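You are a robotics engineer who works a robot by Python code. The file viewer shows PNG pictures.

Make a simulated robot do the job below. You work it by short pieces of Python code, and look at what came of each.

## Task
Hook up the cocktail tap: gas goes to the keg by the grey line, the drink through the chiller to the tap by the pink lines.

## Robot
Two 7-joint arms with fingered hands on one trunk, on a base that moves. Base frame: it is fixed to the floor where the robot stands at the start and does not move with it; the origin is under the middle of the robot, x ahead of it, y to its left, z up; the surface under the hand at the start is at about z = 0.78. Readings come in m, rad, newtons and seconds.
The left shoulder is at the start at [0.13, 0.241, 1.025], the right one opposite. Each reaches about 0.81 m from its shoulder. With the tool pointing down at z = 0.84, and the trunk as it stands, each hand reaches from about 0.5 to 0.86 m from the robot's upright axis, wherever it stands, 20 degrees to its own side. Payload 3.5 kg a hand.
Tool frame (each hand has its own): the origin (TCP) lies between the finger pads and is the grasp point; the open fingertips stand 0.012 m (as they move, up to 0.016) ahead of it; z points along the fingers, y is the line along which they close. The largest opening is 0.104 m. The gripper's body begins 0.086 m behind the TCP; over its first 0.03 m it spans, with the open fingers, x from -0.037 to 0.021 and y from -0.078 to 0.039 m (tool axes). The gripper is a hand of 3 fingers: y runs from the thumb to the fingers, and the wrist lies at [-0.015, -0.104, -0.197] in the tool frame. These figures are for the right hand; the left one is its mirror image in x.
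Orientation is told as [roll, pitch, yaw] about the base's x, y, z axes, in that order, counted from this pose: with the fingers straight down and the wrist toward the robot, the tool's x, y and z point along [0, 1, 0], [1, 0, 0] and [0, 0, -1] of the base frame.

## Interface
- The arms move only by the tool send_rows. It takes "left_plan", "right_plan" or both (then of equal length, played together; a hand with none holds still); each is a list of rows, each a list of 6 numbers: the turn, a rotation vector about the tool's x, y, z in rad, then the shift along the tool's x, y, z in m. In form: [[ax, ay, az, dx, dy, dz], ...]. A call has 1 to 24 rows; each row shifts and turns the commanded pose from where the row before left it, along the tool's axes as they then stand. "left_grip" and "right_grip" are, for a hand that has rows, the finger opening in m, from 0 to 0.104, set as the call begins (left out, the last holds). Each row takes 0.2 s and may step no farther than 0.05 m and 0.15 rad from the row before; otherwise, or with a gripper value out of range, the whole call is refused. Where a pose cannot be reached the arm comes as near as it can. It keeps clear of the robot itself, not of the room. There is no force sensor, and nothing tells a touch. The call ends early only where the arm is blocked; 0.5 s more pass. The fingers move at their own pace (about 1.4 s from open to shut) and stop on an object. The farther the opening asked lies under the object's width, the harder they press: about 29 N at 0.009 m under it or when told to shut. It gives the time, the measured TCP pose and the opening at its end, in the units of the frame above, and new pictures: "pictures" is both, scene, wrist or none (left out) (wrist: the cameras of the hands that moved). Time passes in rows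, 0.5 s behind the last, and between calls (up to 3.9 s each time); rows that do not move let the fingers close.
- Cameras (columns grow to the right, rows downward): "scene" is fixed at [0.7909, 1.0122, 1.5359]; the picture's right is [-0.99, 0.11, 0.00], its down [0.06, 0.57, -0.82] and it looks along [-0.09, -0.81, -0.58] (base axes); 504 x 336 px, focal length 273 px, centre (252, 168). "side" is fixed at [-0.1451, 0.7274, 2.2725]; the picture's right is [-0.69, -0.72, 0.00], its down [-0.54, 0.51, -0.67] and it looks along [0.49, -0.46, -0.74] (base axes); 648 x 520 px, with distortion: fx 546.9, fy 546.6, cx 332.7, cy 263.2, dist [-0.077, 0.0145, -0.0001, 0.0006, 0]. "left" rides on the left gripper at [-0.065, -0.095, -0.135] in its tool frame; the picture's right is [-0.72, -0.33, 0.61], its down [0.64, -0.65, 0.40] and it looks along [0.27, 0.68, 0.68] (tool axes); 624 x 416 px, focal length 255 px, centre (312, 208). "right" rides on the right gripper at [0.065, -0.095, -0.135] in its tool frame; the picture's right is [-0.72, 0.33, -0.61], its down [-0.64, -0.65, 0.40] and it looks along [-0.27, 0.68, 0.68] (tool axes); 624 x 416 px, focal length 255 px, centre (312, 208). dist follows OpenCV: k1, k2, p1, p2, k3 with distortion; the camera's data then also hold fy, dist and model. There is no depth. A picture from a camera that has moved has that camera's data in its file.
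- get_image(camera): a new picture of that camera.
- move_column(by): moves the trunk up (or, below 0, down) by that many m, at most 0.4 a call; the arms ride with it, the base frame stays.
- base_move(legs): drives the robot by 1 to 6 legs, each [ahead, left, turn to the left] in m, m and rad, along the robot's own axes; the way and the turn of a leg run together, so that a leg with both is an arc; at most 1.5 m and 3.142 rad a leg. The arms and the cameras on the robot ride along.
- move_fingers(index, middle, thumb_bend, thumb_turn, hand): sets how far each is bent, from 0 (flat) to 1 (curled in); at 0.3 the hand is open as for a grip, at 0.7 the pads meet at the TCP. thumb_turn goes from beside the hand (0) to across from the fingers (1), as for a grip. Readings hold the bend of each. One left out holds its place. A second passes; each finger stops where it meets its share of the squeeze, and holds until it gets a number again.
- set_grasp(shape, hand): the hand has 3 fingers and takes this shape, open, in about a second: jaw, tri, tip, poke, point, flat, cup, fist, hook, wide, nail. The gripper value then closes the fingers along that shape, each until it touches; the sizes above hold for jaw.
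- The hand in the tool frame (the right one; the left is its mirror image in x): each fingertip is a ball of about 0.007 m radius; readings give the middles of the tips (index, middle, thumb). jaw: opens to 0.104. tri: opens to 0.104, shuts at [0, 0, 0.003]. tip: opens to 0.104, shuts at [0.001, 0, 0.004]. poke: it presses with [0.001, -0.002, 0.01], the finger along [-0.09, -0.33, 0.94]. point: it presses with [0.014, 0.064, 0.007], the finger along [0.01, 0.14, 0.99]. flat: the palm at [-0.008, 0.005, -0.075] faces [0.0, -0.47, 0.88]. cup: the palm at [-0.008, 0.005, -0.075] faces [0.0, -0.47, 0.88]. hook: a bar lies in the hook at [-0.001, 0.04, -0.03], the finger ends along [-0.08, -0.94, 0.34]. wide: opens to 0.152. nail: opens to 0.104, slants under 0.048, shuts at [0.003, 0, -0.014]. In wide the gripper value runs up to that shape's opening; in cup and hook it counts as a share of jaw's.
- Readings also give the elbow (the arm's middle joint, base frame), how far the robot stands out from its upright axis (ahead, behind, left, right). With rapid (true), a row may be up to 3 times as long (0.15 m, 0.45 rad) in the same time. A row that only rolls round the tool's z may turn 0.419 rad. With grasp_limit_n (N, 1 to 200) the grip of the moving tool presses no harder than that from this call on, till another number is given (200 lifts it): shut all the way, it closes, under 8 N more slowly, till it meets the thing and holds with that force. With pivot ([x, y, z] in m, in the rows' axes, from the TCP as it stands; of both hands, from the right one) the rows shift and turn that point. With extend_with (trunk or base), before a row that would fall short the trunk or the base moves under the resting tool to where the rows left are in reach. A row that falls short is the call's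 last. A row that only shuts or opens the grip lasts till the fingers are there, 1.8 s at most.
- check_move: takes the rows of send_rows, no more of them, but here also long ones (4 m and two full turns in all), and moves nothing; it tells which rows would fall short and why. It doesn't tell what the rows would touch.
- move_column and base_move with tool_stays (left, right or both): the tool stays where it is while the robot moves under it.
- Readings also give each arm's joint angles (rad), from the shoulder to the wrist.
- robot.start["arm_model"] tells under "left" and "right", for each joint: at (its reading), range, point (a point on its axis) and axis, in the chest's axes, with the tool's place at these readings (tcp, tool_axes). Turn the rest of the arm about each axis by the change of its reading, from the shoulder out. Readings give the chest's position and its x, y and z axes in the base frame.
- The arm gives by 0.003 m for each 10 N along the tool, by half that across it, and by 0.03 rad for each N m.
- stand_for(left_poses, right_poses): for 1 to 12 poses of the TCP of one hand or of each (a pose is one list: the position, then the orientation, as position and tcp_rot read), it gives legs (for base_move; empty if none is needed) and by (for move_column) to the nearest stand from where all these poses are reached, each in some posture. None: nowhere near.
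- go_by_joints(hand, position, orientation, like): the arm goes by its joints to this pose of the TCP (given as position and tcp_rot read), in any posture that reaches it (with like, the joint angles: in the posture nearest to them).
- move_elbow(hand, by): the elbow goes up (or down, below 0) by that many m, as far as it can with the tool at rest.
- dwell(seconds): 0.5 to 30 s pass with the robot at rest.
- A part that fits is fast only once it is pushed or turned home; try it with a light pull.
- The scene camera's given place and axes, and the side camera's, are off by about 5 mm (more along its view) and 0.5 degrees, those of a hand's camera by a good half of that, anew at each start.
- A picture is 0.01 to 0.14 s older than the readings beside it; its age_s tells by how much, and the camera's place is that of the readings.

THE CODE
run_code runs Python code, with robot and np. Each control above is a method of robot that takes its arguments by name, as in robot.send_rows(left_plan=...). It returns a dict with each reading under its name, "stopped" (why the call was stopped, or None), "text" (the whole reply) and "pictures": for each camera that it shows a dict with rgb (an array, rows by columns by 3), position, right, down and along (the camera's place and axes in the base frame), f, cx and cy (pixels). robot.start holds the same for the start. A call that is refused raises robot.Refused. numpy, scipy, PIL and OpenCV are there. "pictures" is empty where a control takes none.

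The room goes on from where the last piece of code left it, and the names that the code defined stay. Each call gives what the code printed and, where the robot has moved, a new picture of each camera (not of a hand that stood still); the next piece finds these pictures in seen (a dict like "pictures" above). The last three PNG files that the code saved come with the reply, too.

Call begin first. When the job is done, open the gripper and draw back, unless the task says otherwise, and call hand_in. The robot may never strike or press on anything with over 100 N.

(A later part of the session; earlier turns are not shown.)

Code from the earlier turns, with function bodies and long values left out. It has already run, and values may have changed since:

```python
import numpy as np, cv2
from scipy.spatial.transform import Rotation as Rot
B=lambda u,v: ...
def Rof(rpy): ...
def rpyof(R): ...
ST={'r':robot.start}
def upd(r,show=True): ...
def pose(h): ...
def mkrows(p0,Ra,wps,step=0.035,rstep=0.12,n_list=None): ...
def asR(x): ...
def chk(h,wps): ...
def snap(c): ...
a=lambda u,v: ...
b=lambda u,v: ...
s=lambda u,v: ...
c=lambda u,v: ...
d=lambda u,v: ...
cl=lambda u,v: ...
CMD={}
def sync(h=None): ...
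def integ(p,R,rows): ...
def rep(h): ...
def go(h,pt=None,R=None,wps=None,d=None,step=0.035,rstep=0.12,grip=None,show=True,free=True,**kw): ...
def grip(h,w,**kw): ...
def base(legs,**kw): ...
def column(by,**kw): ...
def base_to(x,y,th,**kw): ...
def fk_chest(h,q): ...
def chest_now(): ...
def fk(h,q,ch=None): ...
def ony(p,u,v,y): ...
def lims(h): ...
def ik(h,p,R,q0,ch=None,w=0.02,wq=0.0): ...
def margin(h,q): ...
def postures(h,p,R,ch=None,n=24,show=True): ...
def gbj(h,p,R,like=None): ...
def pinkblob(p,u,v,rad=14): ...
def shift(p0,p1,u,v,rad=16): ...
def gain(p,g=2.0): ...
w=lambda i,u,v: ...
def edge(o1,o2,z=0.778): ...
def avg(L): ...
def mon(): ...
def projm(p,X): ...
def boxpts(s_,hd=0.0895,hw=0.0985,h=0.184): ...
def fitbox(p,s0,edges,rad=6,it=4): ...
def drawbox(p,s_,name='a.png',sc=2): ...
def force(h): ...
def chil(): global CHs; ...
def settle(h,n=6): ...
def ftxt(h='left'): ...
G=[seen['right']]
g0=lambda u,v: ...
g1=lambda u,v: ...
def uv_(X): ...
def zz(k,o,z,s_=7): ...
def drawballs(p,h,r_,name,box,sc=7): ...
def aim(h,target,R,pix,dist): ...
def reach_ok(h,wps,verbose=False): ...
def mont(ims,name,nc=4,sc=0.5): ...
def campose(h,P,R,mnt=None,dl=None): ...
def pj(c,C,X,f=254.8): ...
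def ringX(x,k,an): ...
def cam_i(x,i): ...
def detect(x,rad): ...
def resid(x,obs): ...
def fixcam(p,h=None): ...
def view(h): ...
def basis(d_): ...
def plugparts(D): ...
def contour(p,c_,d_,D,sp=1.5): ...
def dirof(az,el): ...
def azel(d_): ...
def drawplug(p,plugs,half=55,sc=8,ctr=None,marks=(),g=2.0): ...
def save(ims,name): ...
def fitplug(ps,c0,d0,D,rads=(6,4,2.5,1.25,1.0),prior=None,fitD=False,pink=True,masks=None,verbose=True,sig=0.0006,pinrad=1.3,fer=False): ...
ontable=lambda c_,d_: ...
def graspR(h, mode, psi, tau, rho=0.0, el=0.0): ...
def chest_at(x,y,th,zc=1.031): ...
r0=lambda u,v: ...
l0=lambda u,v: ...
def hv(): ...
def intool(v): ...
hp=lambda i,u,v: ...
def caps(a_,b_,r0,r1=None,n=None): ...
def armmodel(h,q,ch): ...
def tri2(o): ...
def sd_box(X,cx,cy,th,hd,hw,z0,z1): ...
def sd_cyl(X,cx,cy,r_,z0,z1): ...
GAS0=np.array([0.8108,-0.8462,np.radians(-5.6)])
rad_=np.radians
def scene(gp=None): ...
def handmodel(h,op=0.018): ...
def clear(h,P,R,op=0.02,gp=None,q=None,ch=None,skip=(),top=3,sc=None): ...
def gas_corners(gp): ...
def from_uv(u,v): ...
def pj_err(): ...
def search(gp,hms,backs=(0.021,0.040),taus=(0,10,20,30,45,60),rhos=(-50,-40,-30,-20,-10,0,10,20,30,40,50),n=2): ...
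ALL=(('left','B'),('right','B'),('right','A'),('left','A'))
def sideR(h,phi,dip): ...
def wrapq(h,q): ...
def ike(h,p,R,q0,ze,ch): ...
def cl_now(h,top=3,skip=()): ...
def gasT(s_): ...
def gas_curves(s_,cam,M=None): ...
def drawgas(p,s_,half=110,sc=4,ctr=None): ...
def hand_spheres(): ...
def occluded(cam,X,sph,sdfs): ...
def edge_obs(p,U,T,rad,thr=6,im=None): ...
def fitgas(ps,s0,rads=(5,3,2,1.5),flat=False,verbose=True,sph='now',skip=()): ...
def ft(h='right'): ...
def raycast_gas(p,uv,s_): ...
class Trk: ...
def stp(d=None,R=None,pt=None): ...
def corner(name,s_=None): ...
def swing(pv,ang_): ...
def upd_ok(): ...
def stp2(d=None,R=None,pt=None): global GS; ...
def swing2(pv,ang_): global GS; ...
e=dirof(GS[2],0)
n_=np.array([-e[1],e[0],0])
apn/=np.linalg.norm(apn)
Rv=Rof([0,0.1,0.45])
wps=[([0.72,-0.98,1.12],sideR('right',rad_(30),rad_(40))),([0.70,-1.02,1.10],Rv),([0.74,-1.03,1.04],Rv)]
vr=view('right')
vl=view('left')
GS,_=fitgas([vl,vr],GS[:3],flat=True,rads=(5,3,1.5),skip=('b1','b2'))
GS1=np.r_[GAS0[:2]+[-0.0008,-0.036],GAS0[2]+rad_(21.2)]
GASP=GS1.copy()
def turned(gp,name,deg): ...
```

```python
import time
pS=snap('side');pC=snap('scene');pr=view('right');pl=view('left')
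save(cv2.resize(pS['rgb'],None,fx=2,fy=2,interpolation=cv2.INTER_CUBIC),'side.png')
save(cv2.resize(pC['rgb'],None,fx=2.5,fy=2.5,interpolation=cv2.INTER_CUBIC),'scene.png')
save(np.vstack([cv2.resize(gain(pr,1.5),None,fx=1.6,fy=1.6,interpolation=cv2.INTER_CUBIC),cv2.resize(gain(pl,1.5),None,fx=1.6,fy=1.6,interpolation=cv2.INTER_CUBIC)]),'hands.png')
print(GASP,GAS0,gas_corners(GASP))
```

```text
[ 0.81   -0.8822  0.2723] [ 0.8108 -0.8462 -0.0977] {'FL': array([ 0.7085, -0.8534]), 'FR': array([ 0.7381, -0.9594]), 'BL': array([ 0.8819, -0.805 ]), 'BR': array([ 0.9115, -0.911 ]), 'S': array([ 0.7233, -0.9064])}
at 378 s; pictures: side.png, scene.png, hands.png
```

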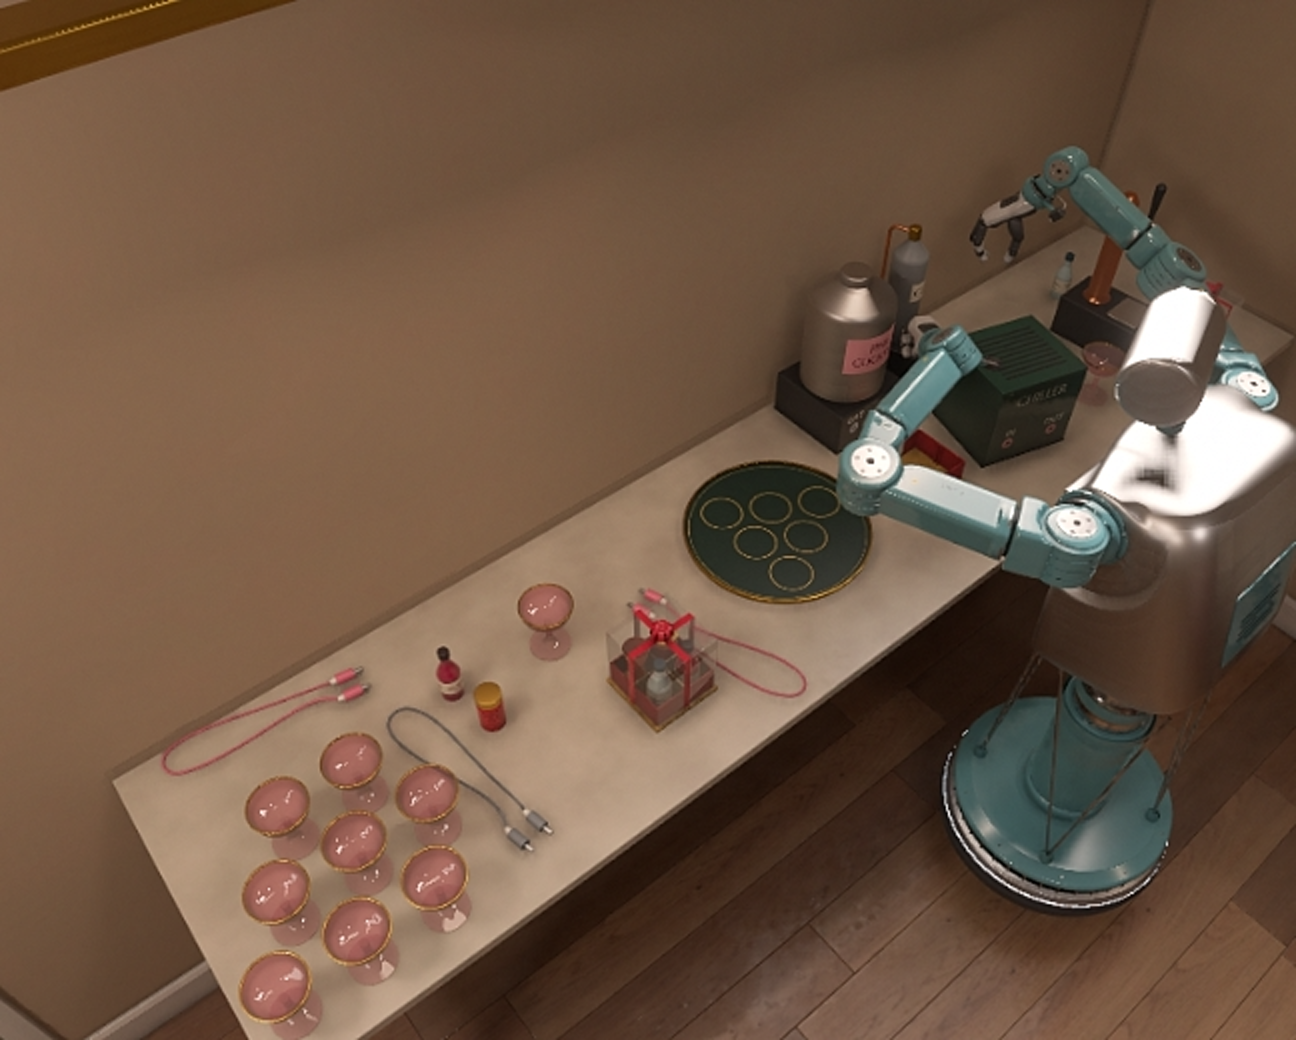

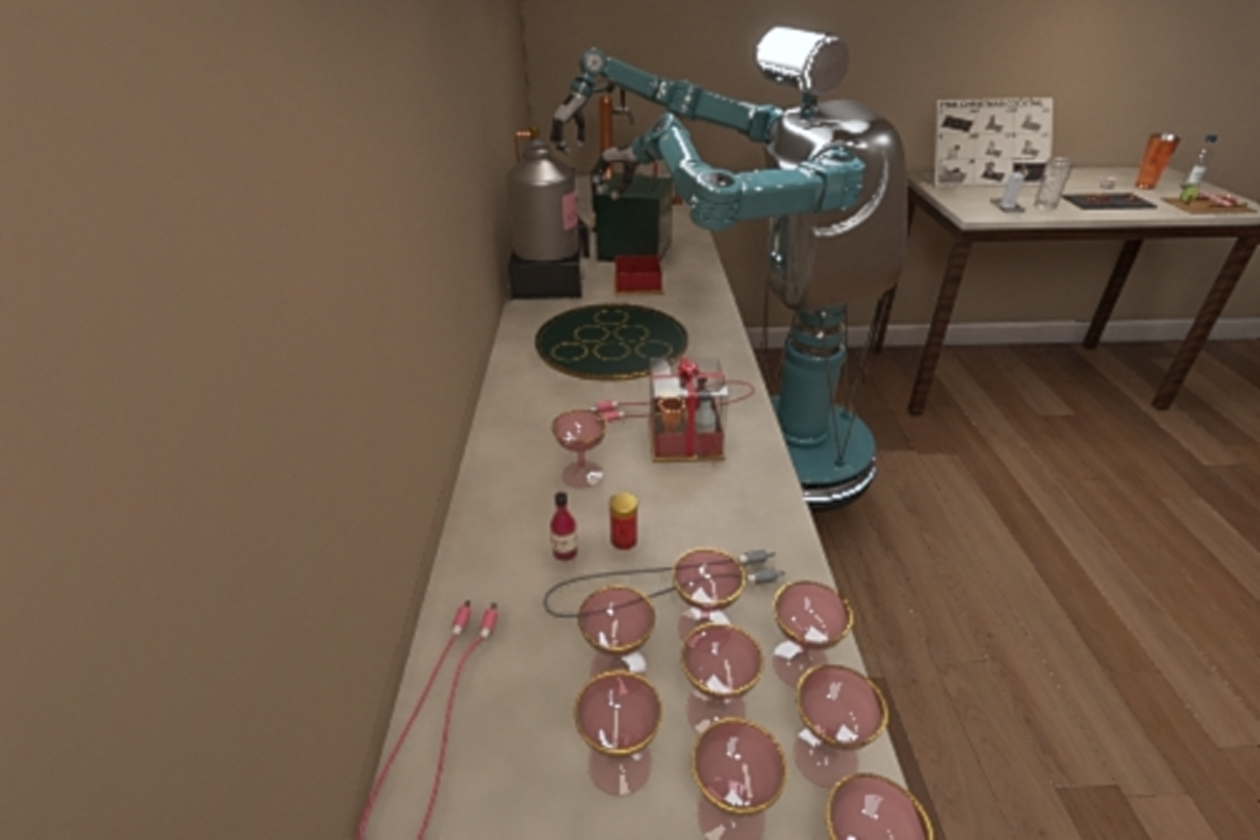

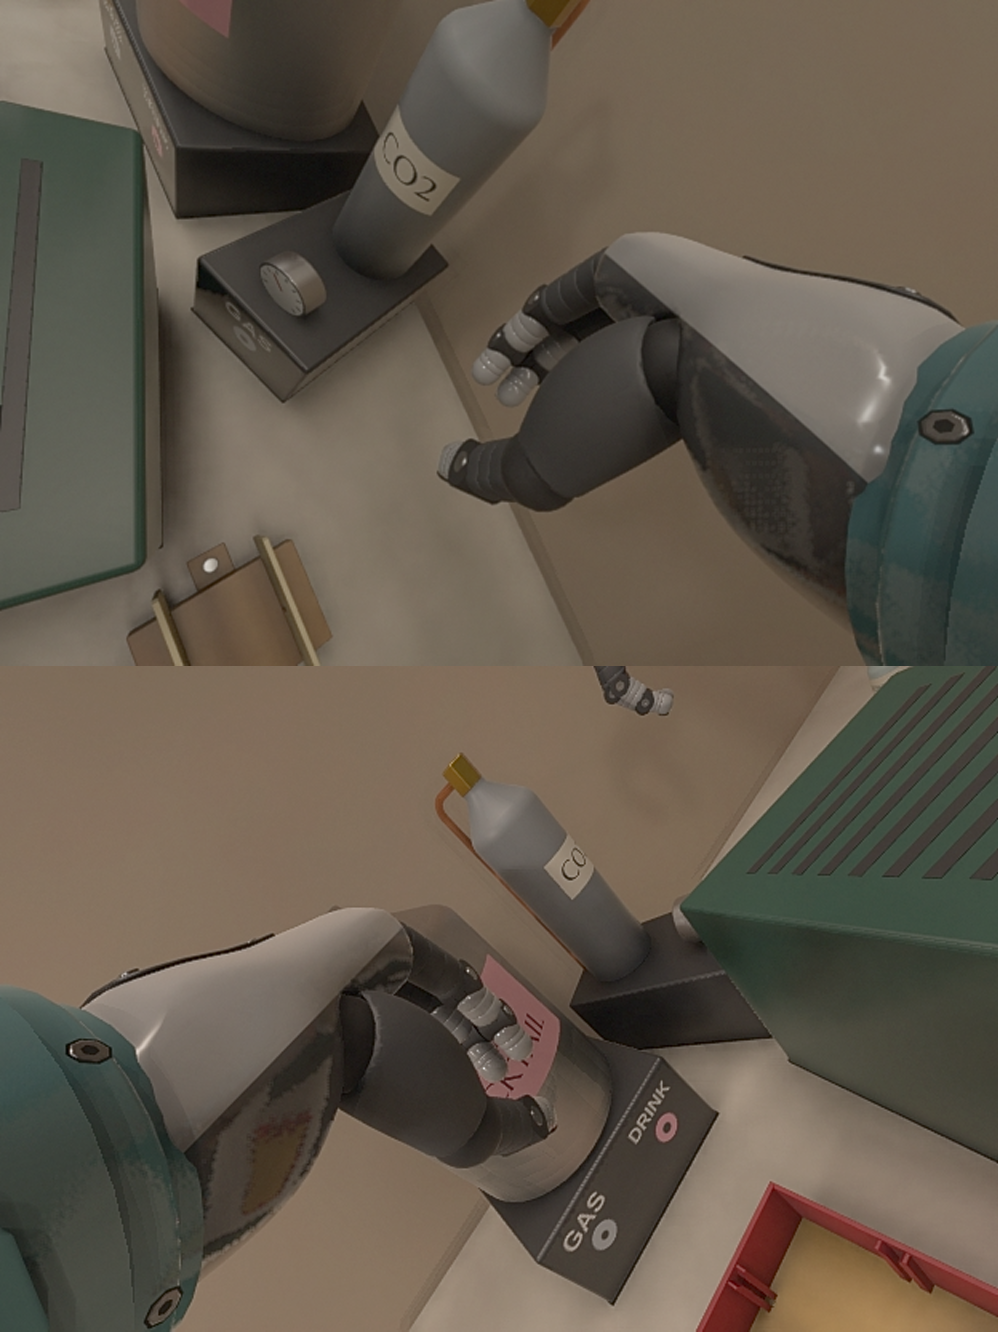

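```python
s_,txt=fitgas([pr],GASP,flat=True,skip=('b1','b2'))
for nm,deg in (('BL',4),('BL',5),('BL',6)):
    gp=turned(GASP,nm,deg)
    print(nm,deg,'shift',np.round((gp[:2]-GAS0[:2])*1000,1),'turn',np.degrees(gp[2]-GAS0[2]).round(1),{k:np.round(uv_(v),3) for k,v in gas_corners(gp).items()})
    search(gp,[('left','B'),('right','A'),('right','B'),('left','A')],taus=(0,10),rhos=(-60,-50,-40,-30,-20,0,20),n=3)
save(drawgas(pr,s_,half=150,sc=3),'g.png')
```

```text
gas shift mm [ -0.6 -35.6] turn 21.3 tilt [0. 0.] lift {'FL': 0.9, 'FR': 0.9, 'BL': 0.9, 'BR': 0.9} n 113 res 0.25
BL 4 shift [  4.8 -40.8] turn 25.2 {'FL': array([-0.007, -0.03 ]), 'FR': array([ 0.036, -0.131]), 'BL': array([0.159, 0.041]), 'BR': array([ 0.202, -0.06 ]), 'S': array([ 0.015, -0.08 ])}
    left B [((17.2, 'chiller', 'thumb'), 0, -60), ((15.8, 'chiller', 'thumb'), 0, -50), ((14.6, 'chiller', 'thumb'), 0, -40)]
    right A [((17.2, 'chiller', 'thumb'), 0, -60), ((15.8, 'chiller', 'thumb'), 0, -50), ((15.0, 'rack', 'middle'), 10, -60)]
    right B [((8.3, 'chiller', 'index'), 0, -40), ((6.1, 'chiller', 'index'), 10, -40), ((5.8, 'chiller', 'index'), 0, -30)]
    left A [((6.3, 'chiller', 'middle'), 0, -50), ((4.2, 'chiller', 'middle'), 10, -50), ((3.9, 'rack', 'flange'), 0, -60)]
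BL 5 shift [  6.2 -42. ] turn 26.2 {'FL': array([-0.006, -0.033]), 'FR': array([ 0.04 , -0.133]), 'BL': array([0.159, 0.041]), 'BR': array([ 0.204, -0.059]), 'S': array([ 0.017, -0.083])}
    left B [((19.9, 'table', 'middle'), 0, -60), ((18.8, 'chiller', 'thumb'), 0, -50), ((17.6, 'chiller', 'thumb'), 0, -40)]
    right A [((18.8, 'chiller', 'thumb'), 0, -50), ((18.0, 'rack', 'middle'), 0, -60), ((17.6, 'chiller', 'thumb'), 0, -40)]
    right B [((11.4, 'chiller', 'index'), 0, -40), ((9.3, 'chiller', 'index'), 10, -40), ((8.8, 'chiller', 'index'), 0, -30)]
    left A [((9.4, 'chiller', 'middle'), 0, -50), ((8.0, 'rack', 'heel'), 0, -60), ((7.4, 'chiller', 'middle'), 10, -50)]
BL 6 shift [  7.7 -43.1] turn 27.2 {'FL': array([-0.004, -0.036]), 'FR': array([ 0.043, -0.135]), 'BL': array([0.159, 0.041]), 'BR': array([ 0.206, -0.058]), 'S': array([ 0.019, -0.085])}
    left B [((21.9, 'chiller', 'thumb'), 0, -50), ((20.7, 'chiller', 'camera'), 0, -40), ((19.9, 'table', 'middle'), 0, -60)]
    right A [((21.3, 'gauge', 'thumb'), 0, -50), ((19.0, 'gauge', 'thumb'), 0, -40), ((18.0, 'chiller', 'flange'), 10, -50)]
    right B [((13.6, 'gauge', 'middle'), 0, -40), ((12.6, 'chiller', 'index'), 10, -40), ((11.6, 'gauge', 'palm'), 0, -30)]
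    left A [((12.6, 'chiller', 'middle'), 0, -50), ((10.6, 'chiller', 'middle'), 10, -50), ((10.0, 'table', 'wrist'), 0, -60)]
at 378 s; pictures: g.png
```

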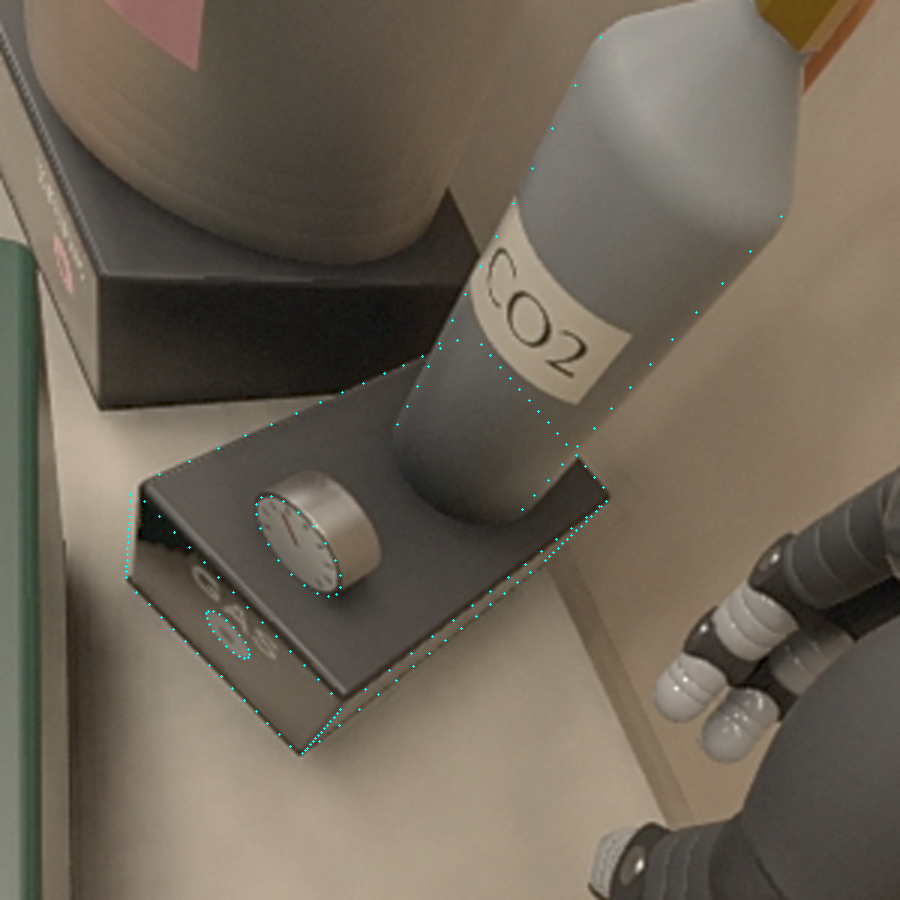

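```python
from scipy.spatial.transform import Slerp
def interp(p,R,wps,step=0.02,rstep=0.1):
    out=[];p=np.array(p,float)
    for pt,Rt in wps:
        pt=np.array(pt,float);Rt=asR(Rt);rv=Rot.from_matrix(R.T@Rt).as_rotvec()
        n=max(1,int(np.ceil(np.linalg.norm(pt-p)/step)),int(np.ceil(np.linalg.norm(rv)/rstep)))
        out.append([(p+(pt-p)*k/n,R@Rot.from_rotvec(rv*k/n).as_matrix()) for k in range(1,n+1)])
        p,R=pt,Rt
    return out
def simpath(h,wps,op=0.02,skip=(),start=None,q=None,ch=None,top=2,step=0.02):
    p,R=start or CMD[h];q=np.array(ST['r'][h+'_joint angles'] if q is None else q);ch=ch or chest_now();sc=scene()
    for i,seg in enumerate(interp(p,R,wps,step)):
        worst={};em=0;mm=9
        for pp,RR in seg:
            q,e_,pts=ik(h,pp,RR,q,ch,w=0.01,wq=0.05);em=max(em,e_);mm=min(mm,margin(h,q).min())
            for d_,k,nm in clear(h,pp,RR,op,q=q,ch=ch,skip=skip,top=top,sc=sc):
                if k not in worst or d_<worst[k][0]: worst[k]=(d_,k,nm)
        print(' seg',i,'ikerr %.4f margin %.2f'%(em,mm),'q',np.round(q,2),sorted(worst.values())[:top+1])
    return q
GS=np.r_[GASP[:2],GASP[2]] if len(GS)==3 else GS
eg=dirof(GASP[2],0);Ab=np.r_[GASP[:2],1.038]+0.03*eg
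phi=rad_(22);RG=sideR('right',phi,rad_(22));PG=Ab-RG@[0,-0.003,-0.030];fw=dirof(phi,0)
print(Ab,PG,rpyof(RG),GS)
wps=[(np.array([0.72,-1.0,1.08]),CMD['right'][1]),(PG-0.10*fw+[0,0,0.03],RG),(PG-0.085*fw,RG),(PG,RG)]
simpath('right',wps,0.096);reach_ok('right',wps,True)
```

```text
[ 0.8389 -0.8741  1.038 ] [ 0.8658 -0.8665  1.0268] [ 1.1868  0.     -1.1868] [ 0.81   -0.8822  0.2717  0.0018  0.      0.    ]
 seg 0 ikerr 0.0001 margin 0.48 q [ 1.99  0.71 -1.22  0.97  1.55 -1.52 -0.23] [(77.6, 'bottle', 'index'), (101.4, 'chiller', 'thumb')]
 seg 1 ikerr 0.0001 margin 0.51 q [ 1.42  0.75 -1.04  1.89  0.2  -1.41  2.49] [(46.2, 'bottle', 'thumb'), (62.9, 'chiller', 'forearm')]
 seg 2 ikerr 0.0000 margin 0.48 q [ 1.37  0.71 -1.06  1.82  0.13 -1.35  2.52] [(34.8, 'bottle', 'thumb'), (39.9, 'chiller', 'forearm')]
 seg 3 ikerr 0.0000 margin 0.50 q [ 1.46  0.45 -1.07  1.39  0.09 -1.19  2.46] [(1.8, 'bottle', 'index'), (9.0, 'chiller', 'elbow')]
right every row is in reach
at 378 s; pictures: scene, side
```

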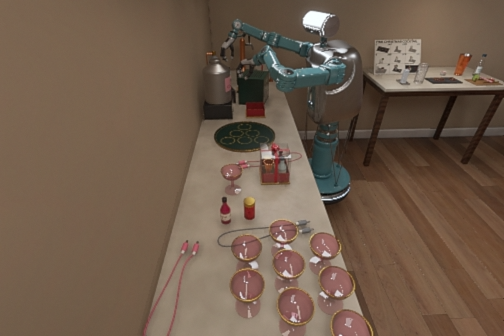

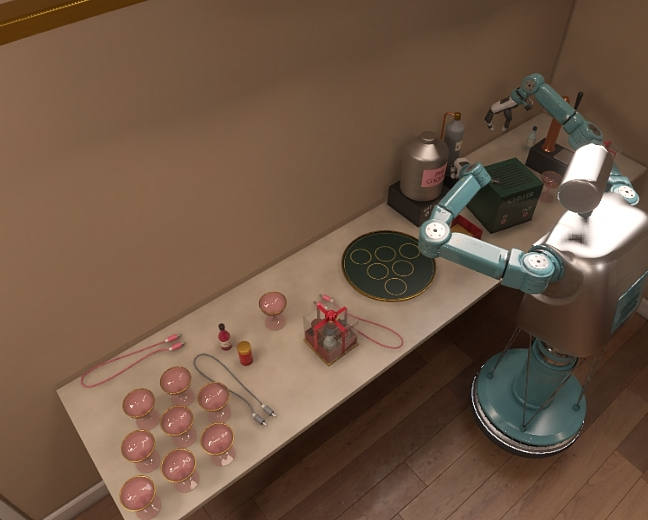

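```python
go('right',wps=wps[:2],grip=0.096);cl_now('right')
go('right',*wps[2]);cl_now('right')
```

```text
right at [ 0.774  -0.9043  1.057 ] [1.189, 0.006, -1.189] meas-cmd mm [ 0.9 -0.3  0.2] rot [ 0.006  0.    -0.002] open 0.0954 bend [0.33, 0.33, 0.35, 0.98] elb [0.3869, -1.0825, 1.0387] q [1.457, 0.759, -1.089, 1.881, 0.222, -1.4, 2.529] t 382.3
   clear [(45.0, 'bottle', 'thumb'), (68.3, 'chiller', 'forearm'), (91.8, 'keg', 'thumb')]
right at [ 0.7876 -0.8996  1.0278] [1.187, 0.005, -1.187] meas-cmd mm [ 0.6 -1.3  1. ] rot [ 0.005  0.002 -0.   ] open 0.0954 bend [0.33, 0.33, 0.35, 0.98] elb [0.3884, -1.0753, 1.0253] q [1.403, 0.724, -1.108, 1.819, 0.152, -1.344, 2.555] t 382.9
   clear [(33.5, 'bottle', 'thumb'), (45.3, 'chiller', 'forearm'), (82.5, 'keg', 'thumb')]
at 383 s; pictures: scene, right, side
```

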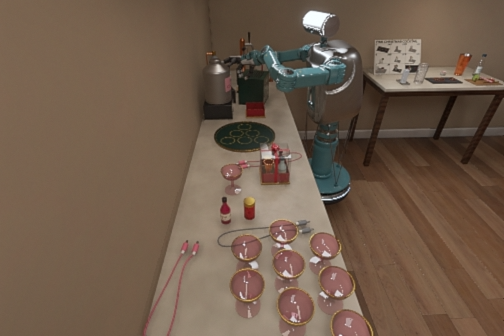

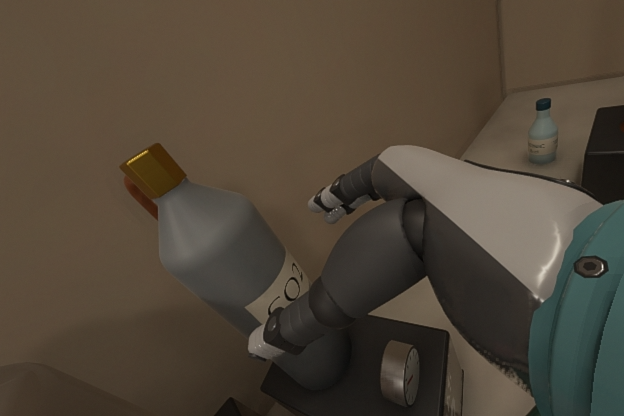

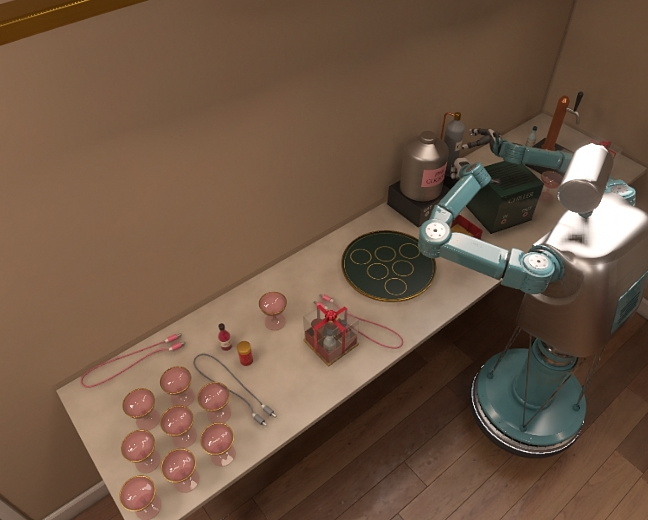

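```python
r=upd(robot.move_elbow(hand='right',by=0.03),False);sync('right');rep('right');cl_now('right')
go('right',PG-0.04*fw,RG,step=0.015);cl_now('right')
go('right',PG-0.01*fw,RG,step=0.01,free=False);cl_now('right')
for k in range(4):
    go('right',d=0.0035*fw,show=False,free=False);print(ft()[1])
cl_now('right')
```

```text
right at [ 0.7876 -0.8995  1.0273] [1.185, -0.001, -1.188] meas-cmd mm [0. 0. 0.] rot [0. 0. 0.] open 0.0954 bend [0.33, 0.33, 0.35, 0.98] elb [0.3952, -1.0843, 1.0547] q [1.557, 0.766, -1.314, 1.82, 0.211, -1.325, 2.679] t 383.7
   clear [(33.5, 'bottle', 'thumb'), (62.1, 'chiller', 'forearm'), (82.4, 'keg', 'thumb')]
right at [ 0.8279 -0.882   1.0264] [1.182, -0.002, -1.189] meas-cmd mm [-0.8 -0.5 -0.4] rot [-0.004  0.004 -0.002] open 0.0954 bend [0.33, 0.33, 0.35, 0.98] elb [0.4203, -1.0491, 1.0551] q [1.567, 0.628, -1.3, 1.607, 0.197, -1.253, 2.637] t 384.8
   clear [(12.0, 'bottle', 'thumb'), (54.1, 'chiller', 'forearm'), (55.8, 'keg', 'thumb')]
right at [ 0.856  -0.8707  1.0275] [1.195, 0.0, -1.188] meas-cmd mm [-0.5 -0.5  0.7] rot [ 0.003 -0.008 -0.001] open 0.0954 bend [0.33, 0.33, 0.35, 0.98] elb [0.4347, -1.026, 1.0553] q [1.59, 0.536, -1.312, 1.449, 0.19, -1.185, 2.634] t 386.0
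   clear [(7.7, 'bottle', 'index'), (34.2, 'wall', 'index'), (43.8, 'keg', 'thumb')]
pm [ 0.86   -0.8696  1.0269] Fback -0 Fleft 5 Fup -1 |F| 5 rot [ 0.006 -0.009 -0.001]
pm [ 0.8625 -0.8678  1.0271] Fback 2 Fleft 0 Fup -1 |F| 2 rot [ 0.005 -0.007 -0.001]
pm [ 0.8642 -0.8658  1.0291] Fback 5 Fleft -8 Fup -12 |F| 15 rot [ 0.006 -0.011  0.003]
pm [ 0.8673 -0.8674  1.0292] Fback 7 Fleft 10 Fup -12 |F| 17 rot [ 0.005 -0.011 -0.007]
   clear [(1.3, 'bottle', 'thumb'), (23.8, 'wall', 'index'), (39.7, 'chiller', 'elbow')]
at 388 s; pictures: scene, right, side
```

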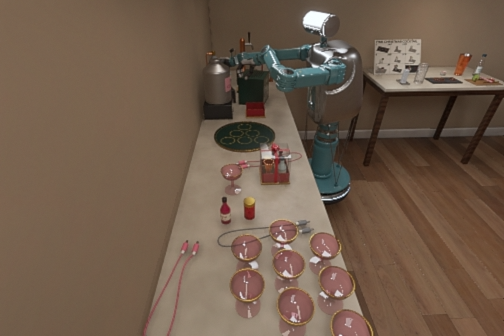

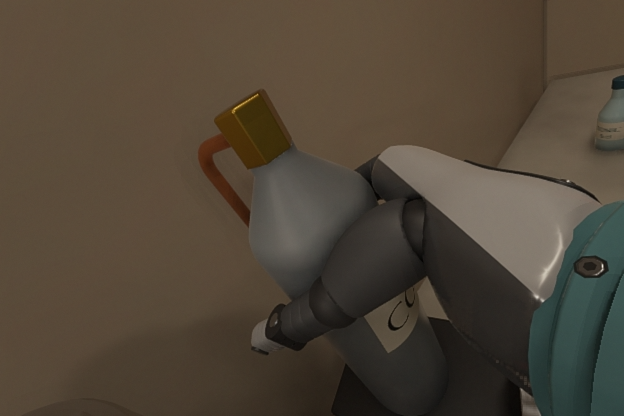

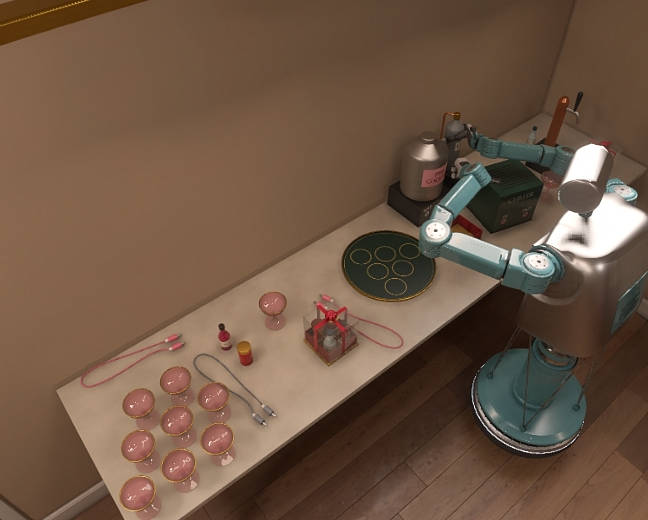

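```python
go('right',d=-0.001*fw,show=False,free=False)
grip('right',0.0);upd(robot.dwell(seconds=3),False);print(ft()[1]);print(ST['r']['right_bend'],ST['r']['right_opening'])
pl0=view('left');save(drawgas(pl0,np.r_[GASP,0.0009,0,0],half=130,sc=4,ctr=np.r_[GASP[:2],0.95]),'g.png')
```

```text
right at [ 0.8658 -0.8636  1.0288] [1.202, 0.005, -1.192] meas-cmd mm [-2.8  1.8  2. ] rot [ 0.01  -0.012 -0.005] open 0.0833 bend [0.39, 0.44, 0.37, 0.99] elb [0.4382, -1.0144, 1.056] q [1.592, 0.494, -1.306, 1.388, 0.182, -1.166, 2.632] t 389.9
  tips [[0.0046, 0.0458, 0.0055], [-0.0107, 0.0414, 0.0042], [-0.0001, -0.0399, 0.005]]
pm [ 0.8664 -0.8642  1.0279] Fback 6 Fleft -12 Fup -5 |F| 15 rot [ 0.019 -0.011 -0.009]
[0.38, 0.44, 0.38, 1.0] 0.0831
at 393 s; pictures: scene, right, side, g.png
```

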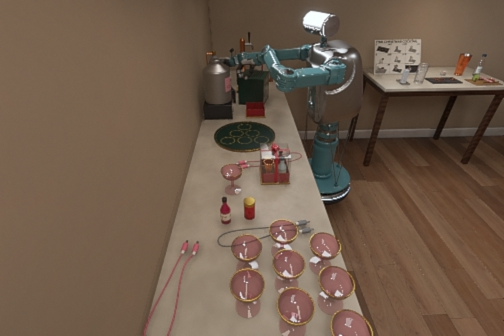

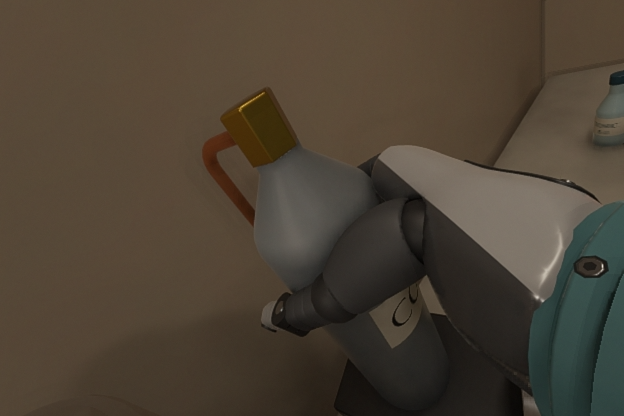

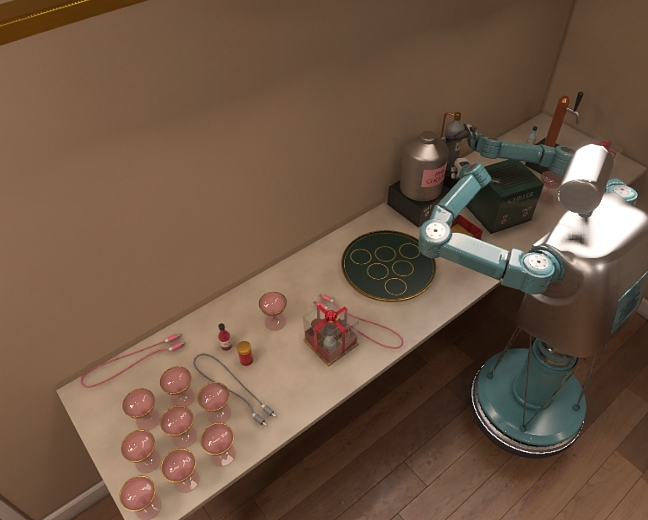

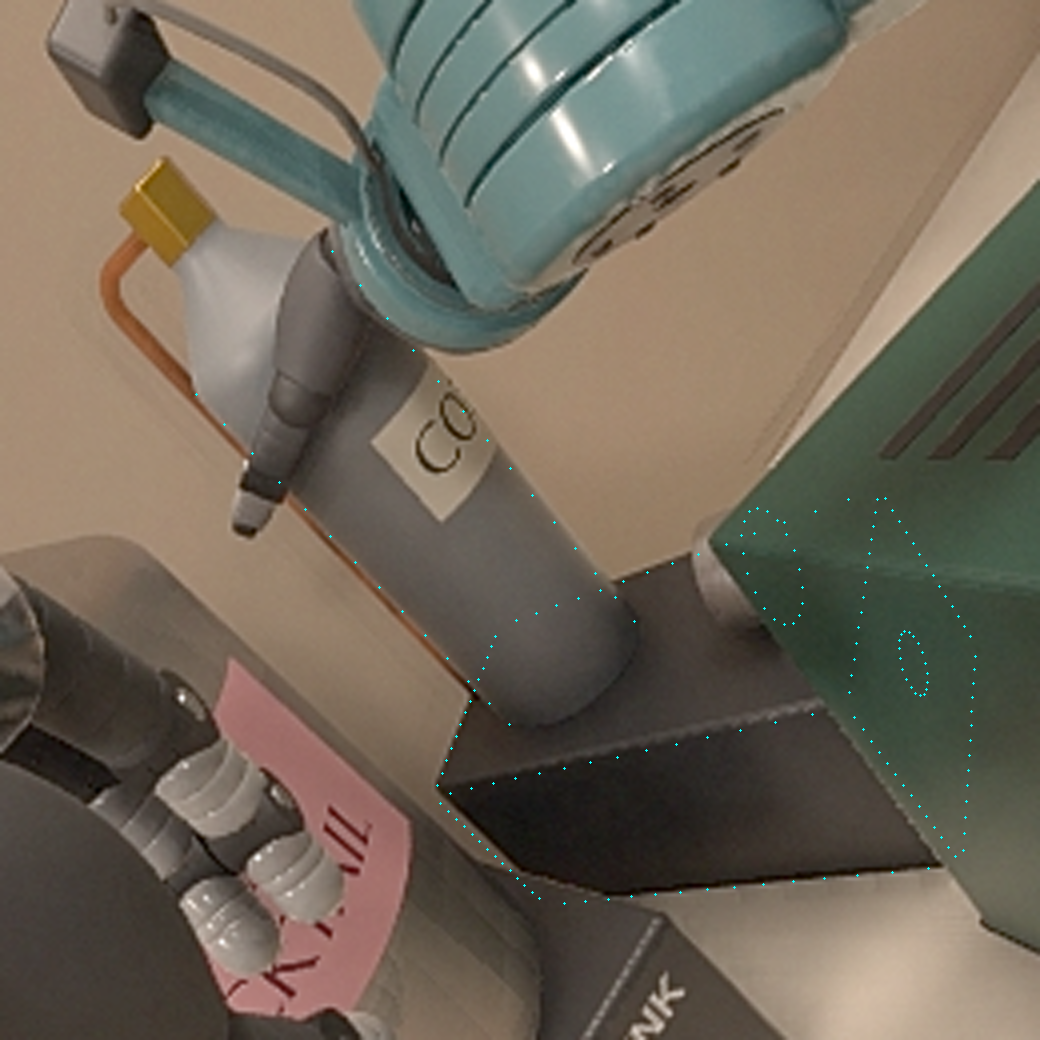

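```python
u0,v0=projm(pl0,np.r_[GASP[:2],0.95])[0].astype(int);u0=int(np.clip(u0,130,624-130))-130;v0=int(np.clip(v0,130,416-130))-130
cv_=lambda L:[((x_+.5)/4-.5+u0,(y_+.5)/4-.5+v0) for x_,y_ in L]
TK=Trk('left',cv_([(378,440),(443,512),(435,452),(447,790)]),cv_([(655,995),(890,455),(940,455),(360,840)]),np.r_[GASP,0.0009,0,0])
print(TK.Y);print(TK.step())
eg=dirof(GASP[2],0);ng=np.array([-eg[1],eg[0],0]);CM0=(CMD['right'][0].copy(),CMD['right'][1].copy())
for k in range(2): stp(d=0.002*eg+0.002*ng+[0,0,0.002])
stp(d=0.001*eg+0.002*ng+[0,0,0.002])
stp(d=0.002*ng);stp(d=0.002*ng)
```

```text
[[ 0.0056  0.024   0.2371]
 [ 0.0053  0.0236  0.2006]
 [-0.0014  0.0135  0.2183]
 [ 0.0816  0.0532  0.0902]]
shift [ -1.9 -35. ] turn 20.7 lift [1.4, 0.7, 0.7, 0.0] res [0.1, 0.0, 0.1, 0.0]
pm [ 0.8669 -0.8643  1.0283] Fback 13 Fleft 2 Fup 7 |F| 15 rot [ 0.021 -0.01  -0.009] | shift [ -4.8 -17.2] turn 15.4 lift [12.9, 5.4, 7.5, 0.0] res [0.8, 0.3, 0.9, 0.1]
pm [ 0.8701 -0.8642  1.0311] Fback 7 Fleft 21 Fup 1 |F| 22 rot [ 0.023 -0.01  -0.   ] | shift [ -9.7 -28.2] turn 17.7 lift [7.6, 4.8, 2.8, -0.0] res [0.2, 0.3, 0.3, 0.0]
pm [ 0.8688 -0.8621  1.0305] Fback 17 Fleft 18 Fup 19 |F| 31 rot [ 0.021 -0.009  0.002] | shift [ -4.4 -32.1] turn 19.2 lift [5.3, 3.3, 2.0, 0.0] res [0.3, 0.3, 0.2, 0.1]
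pm [ 0.8691 -0.8608  1.0303] Fback 14 Fleft 24 Fup 20 |F| 34 rot [ 0.015 -0.007  0.001] | shift [ -3.  -33.4] turn 19.8 lift [4.7, 3.5, 1.2, 0.0] res [0.2, 0.0, 0.2, 0.1]
pm [ 0.8689 -0.8598  1.0317] Fback 12 Fleft 30 Fup 11 |F| 34 rot [ 0.013 -0.008 -0.   ] | shift [ -4.3 -31.6] turn 19.3 lift [5.4, 4.4, 1.0, 0.0] res [0.1, 0.1, 0.2, 0.0]
at 396 s; pictures: scene, right, side
```

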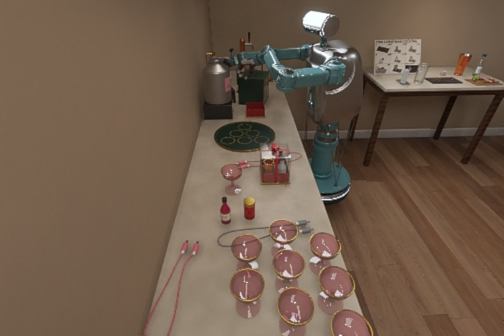

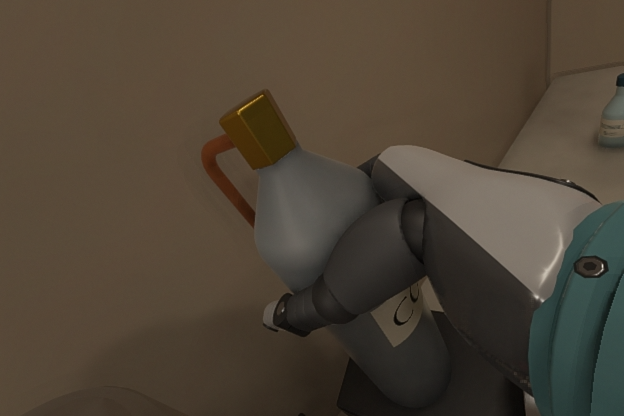

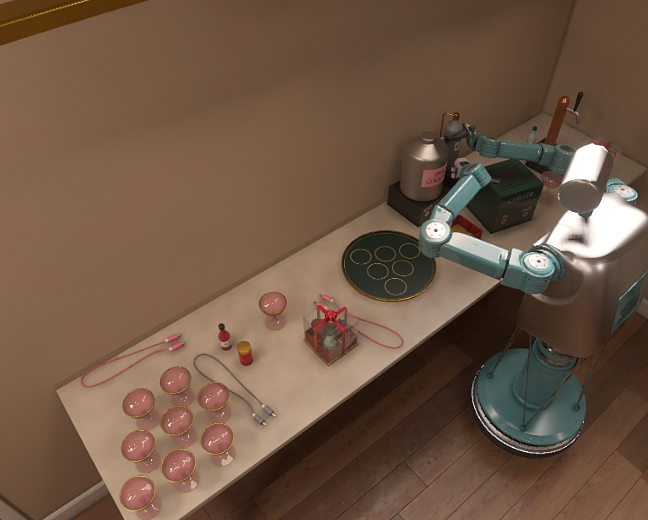

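```python
pl1=view('left')
def cmp(p0,p1,box,sc=4,g=2.0):
    x0,y0,x1,y1=box
    A_=cv2.cvtColor(gain(p0,g),cv2.COLOR_RGB2GRAY)[y0:y1,x0:x1];B_=cv2.cvtColor(gain(p1,g),cv2.COLOR_RGB2GRAY)[y0:y1,x0:x1]
    return cv2.resize(np.dstack([A_,B_,B_]),None,fx=sc,fy=sc,interpolation=cv2.INTER_CUBIC)
save(cmp(pl0,pl1,(u0,v0,u0+260,v0+260)),'c.png')
def edges_off(p0,p1,X):
    T=np.gradient(projm(p0,X),axis=0);o=[]
    for p_ in (p0,p1):
        ok,q,N=edge_obs(p_,projm(p0,X),T,4);o.append((ok,((q-projm(p0,X))*N).sum(1)))
    ok=o[0][0]&o[1][0];return np.round(o[1][1]-o[0][1],1)[ok]
gc=gas_corners(GASP)
Xb=np.linspace(np.r_[gc['BL'],0.781],np.r_[gc['FL'],0.781],20)[4:17];Xt=np.linspace(np.r_[gc['BL'],0.868],np.r_[gc['FL'],0.868],20)[1:15]
print(edges_off(pl0,pl1,Xb),edges_off(pl0,pl1,Xt),TK.S-TK.S0,TK.U-np.array(cv_([(378,440),(443,512),(435,452),(447,790)])))
```

```text
[ 0.  -0.9  0.  -1.  -0.7 -0.9 -1.  -1.  -2.  -1.  -1.1 -2.  -2. ] [ 0.4  0.1  0.   0.   0.   0.  -0.4  0.   0.   0.1 -0.1] [[  -0.1949    0.2765]
 [   0.529    -0.1955]
 [ 156.3788 -141.3986]
 [  -0.4171    0.4115]] [[-3.4572  1.659 ]
 [-2.9593  1.4151]
 [-3.1495  1.2205]
 [-0.9212  0.7493]]
at 396 s; pictures: c.png
```

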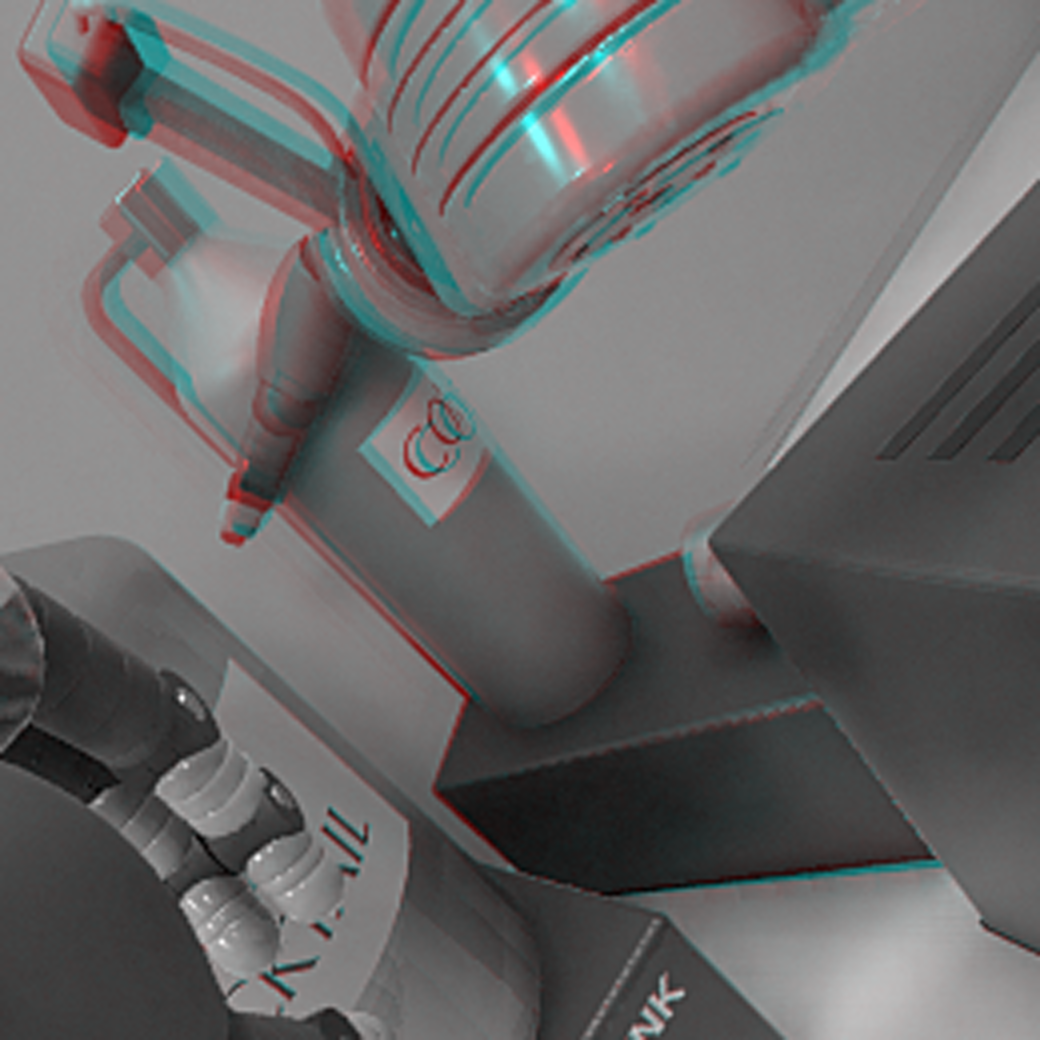

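```python
def stp2(d=None,R=None,pt=None):
    go('right',pt,R,d=d,show=False,free=False);p_=view('left')
    print(ft()[1]);print('    lab',shift(pl0,p_,*cv_([(435,452)])[0],8),'BLtop',shift(pl0,p_,*cv_([(447,790)])[0],6),'stat',shift(pl0,p_,*cv_([(655,995)])[0],8));return p_
p_=stp2(d=0.0015*ng)
pv=np.r_[gc['BL'],0.78];OFF=CMD['right'][0]-CM0[0];print('off',OFF)
for k in range(3):
    cp,cR=CMD['right'];Rz=Rot.from_euler('z',rad_(1.5)).as_matrix();p_=stp2(pt=pv+Rz@(cp-pv),R=Rz@cR)
gp=turned(GASP,'BL',4.5)
save([cmp(pl0,p_,(u0+60,v0+60,u0+260,v0+260)),cv2.resize(drawgas(p_,np.r_[gp,0.0009,0,0],half=100,sc=4,ctr=np.r_[GASP[:2],0.90]),(800,800))],'c.png')
```

```text
pm [ 0.8663 -0.8579  1.032 ] Fback 20 Fleft 23 Fup 11 |F| 32 rot [ 0.01  -0.008 -0.001]
    lab [-3.22  1.66] BLtop [-0.92  0.97] stat [-0.2   0.27]
off [0.0017 0.0124 0.006 ]
pm [ 0.8685 -0.8583  1.0308] Fback 17 Fleft 25 Fup 18 |F| 36 rot [ 0.004 -0.014 -0.001]
    lab [-3.58  1.32] BLtop [-1.26  1.04] stat [-0.32  0.44]
pm [ 0.8702 -0.8581  1.0312] Fback 15 Fleft 23 Fup 15 |F| 31 rot [ 0.007 -0.009 -0.004]
    lab [-3.46  0.45] BLtop [-1.63  0.58] stat [-0.24  0.35]
pm [ 0.8716 -0.8587  1.0309] Fback 15 Fleft 26 Fup 17 |F| 34 rot [ 0.006 -0.004 -0.007]
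    lab [-3.89 -0.2 ] BLtop [-1.51  0.73] stat [-0.17  0.28]
at 398 s; pictures: scene, right, side, c.png
```

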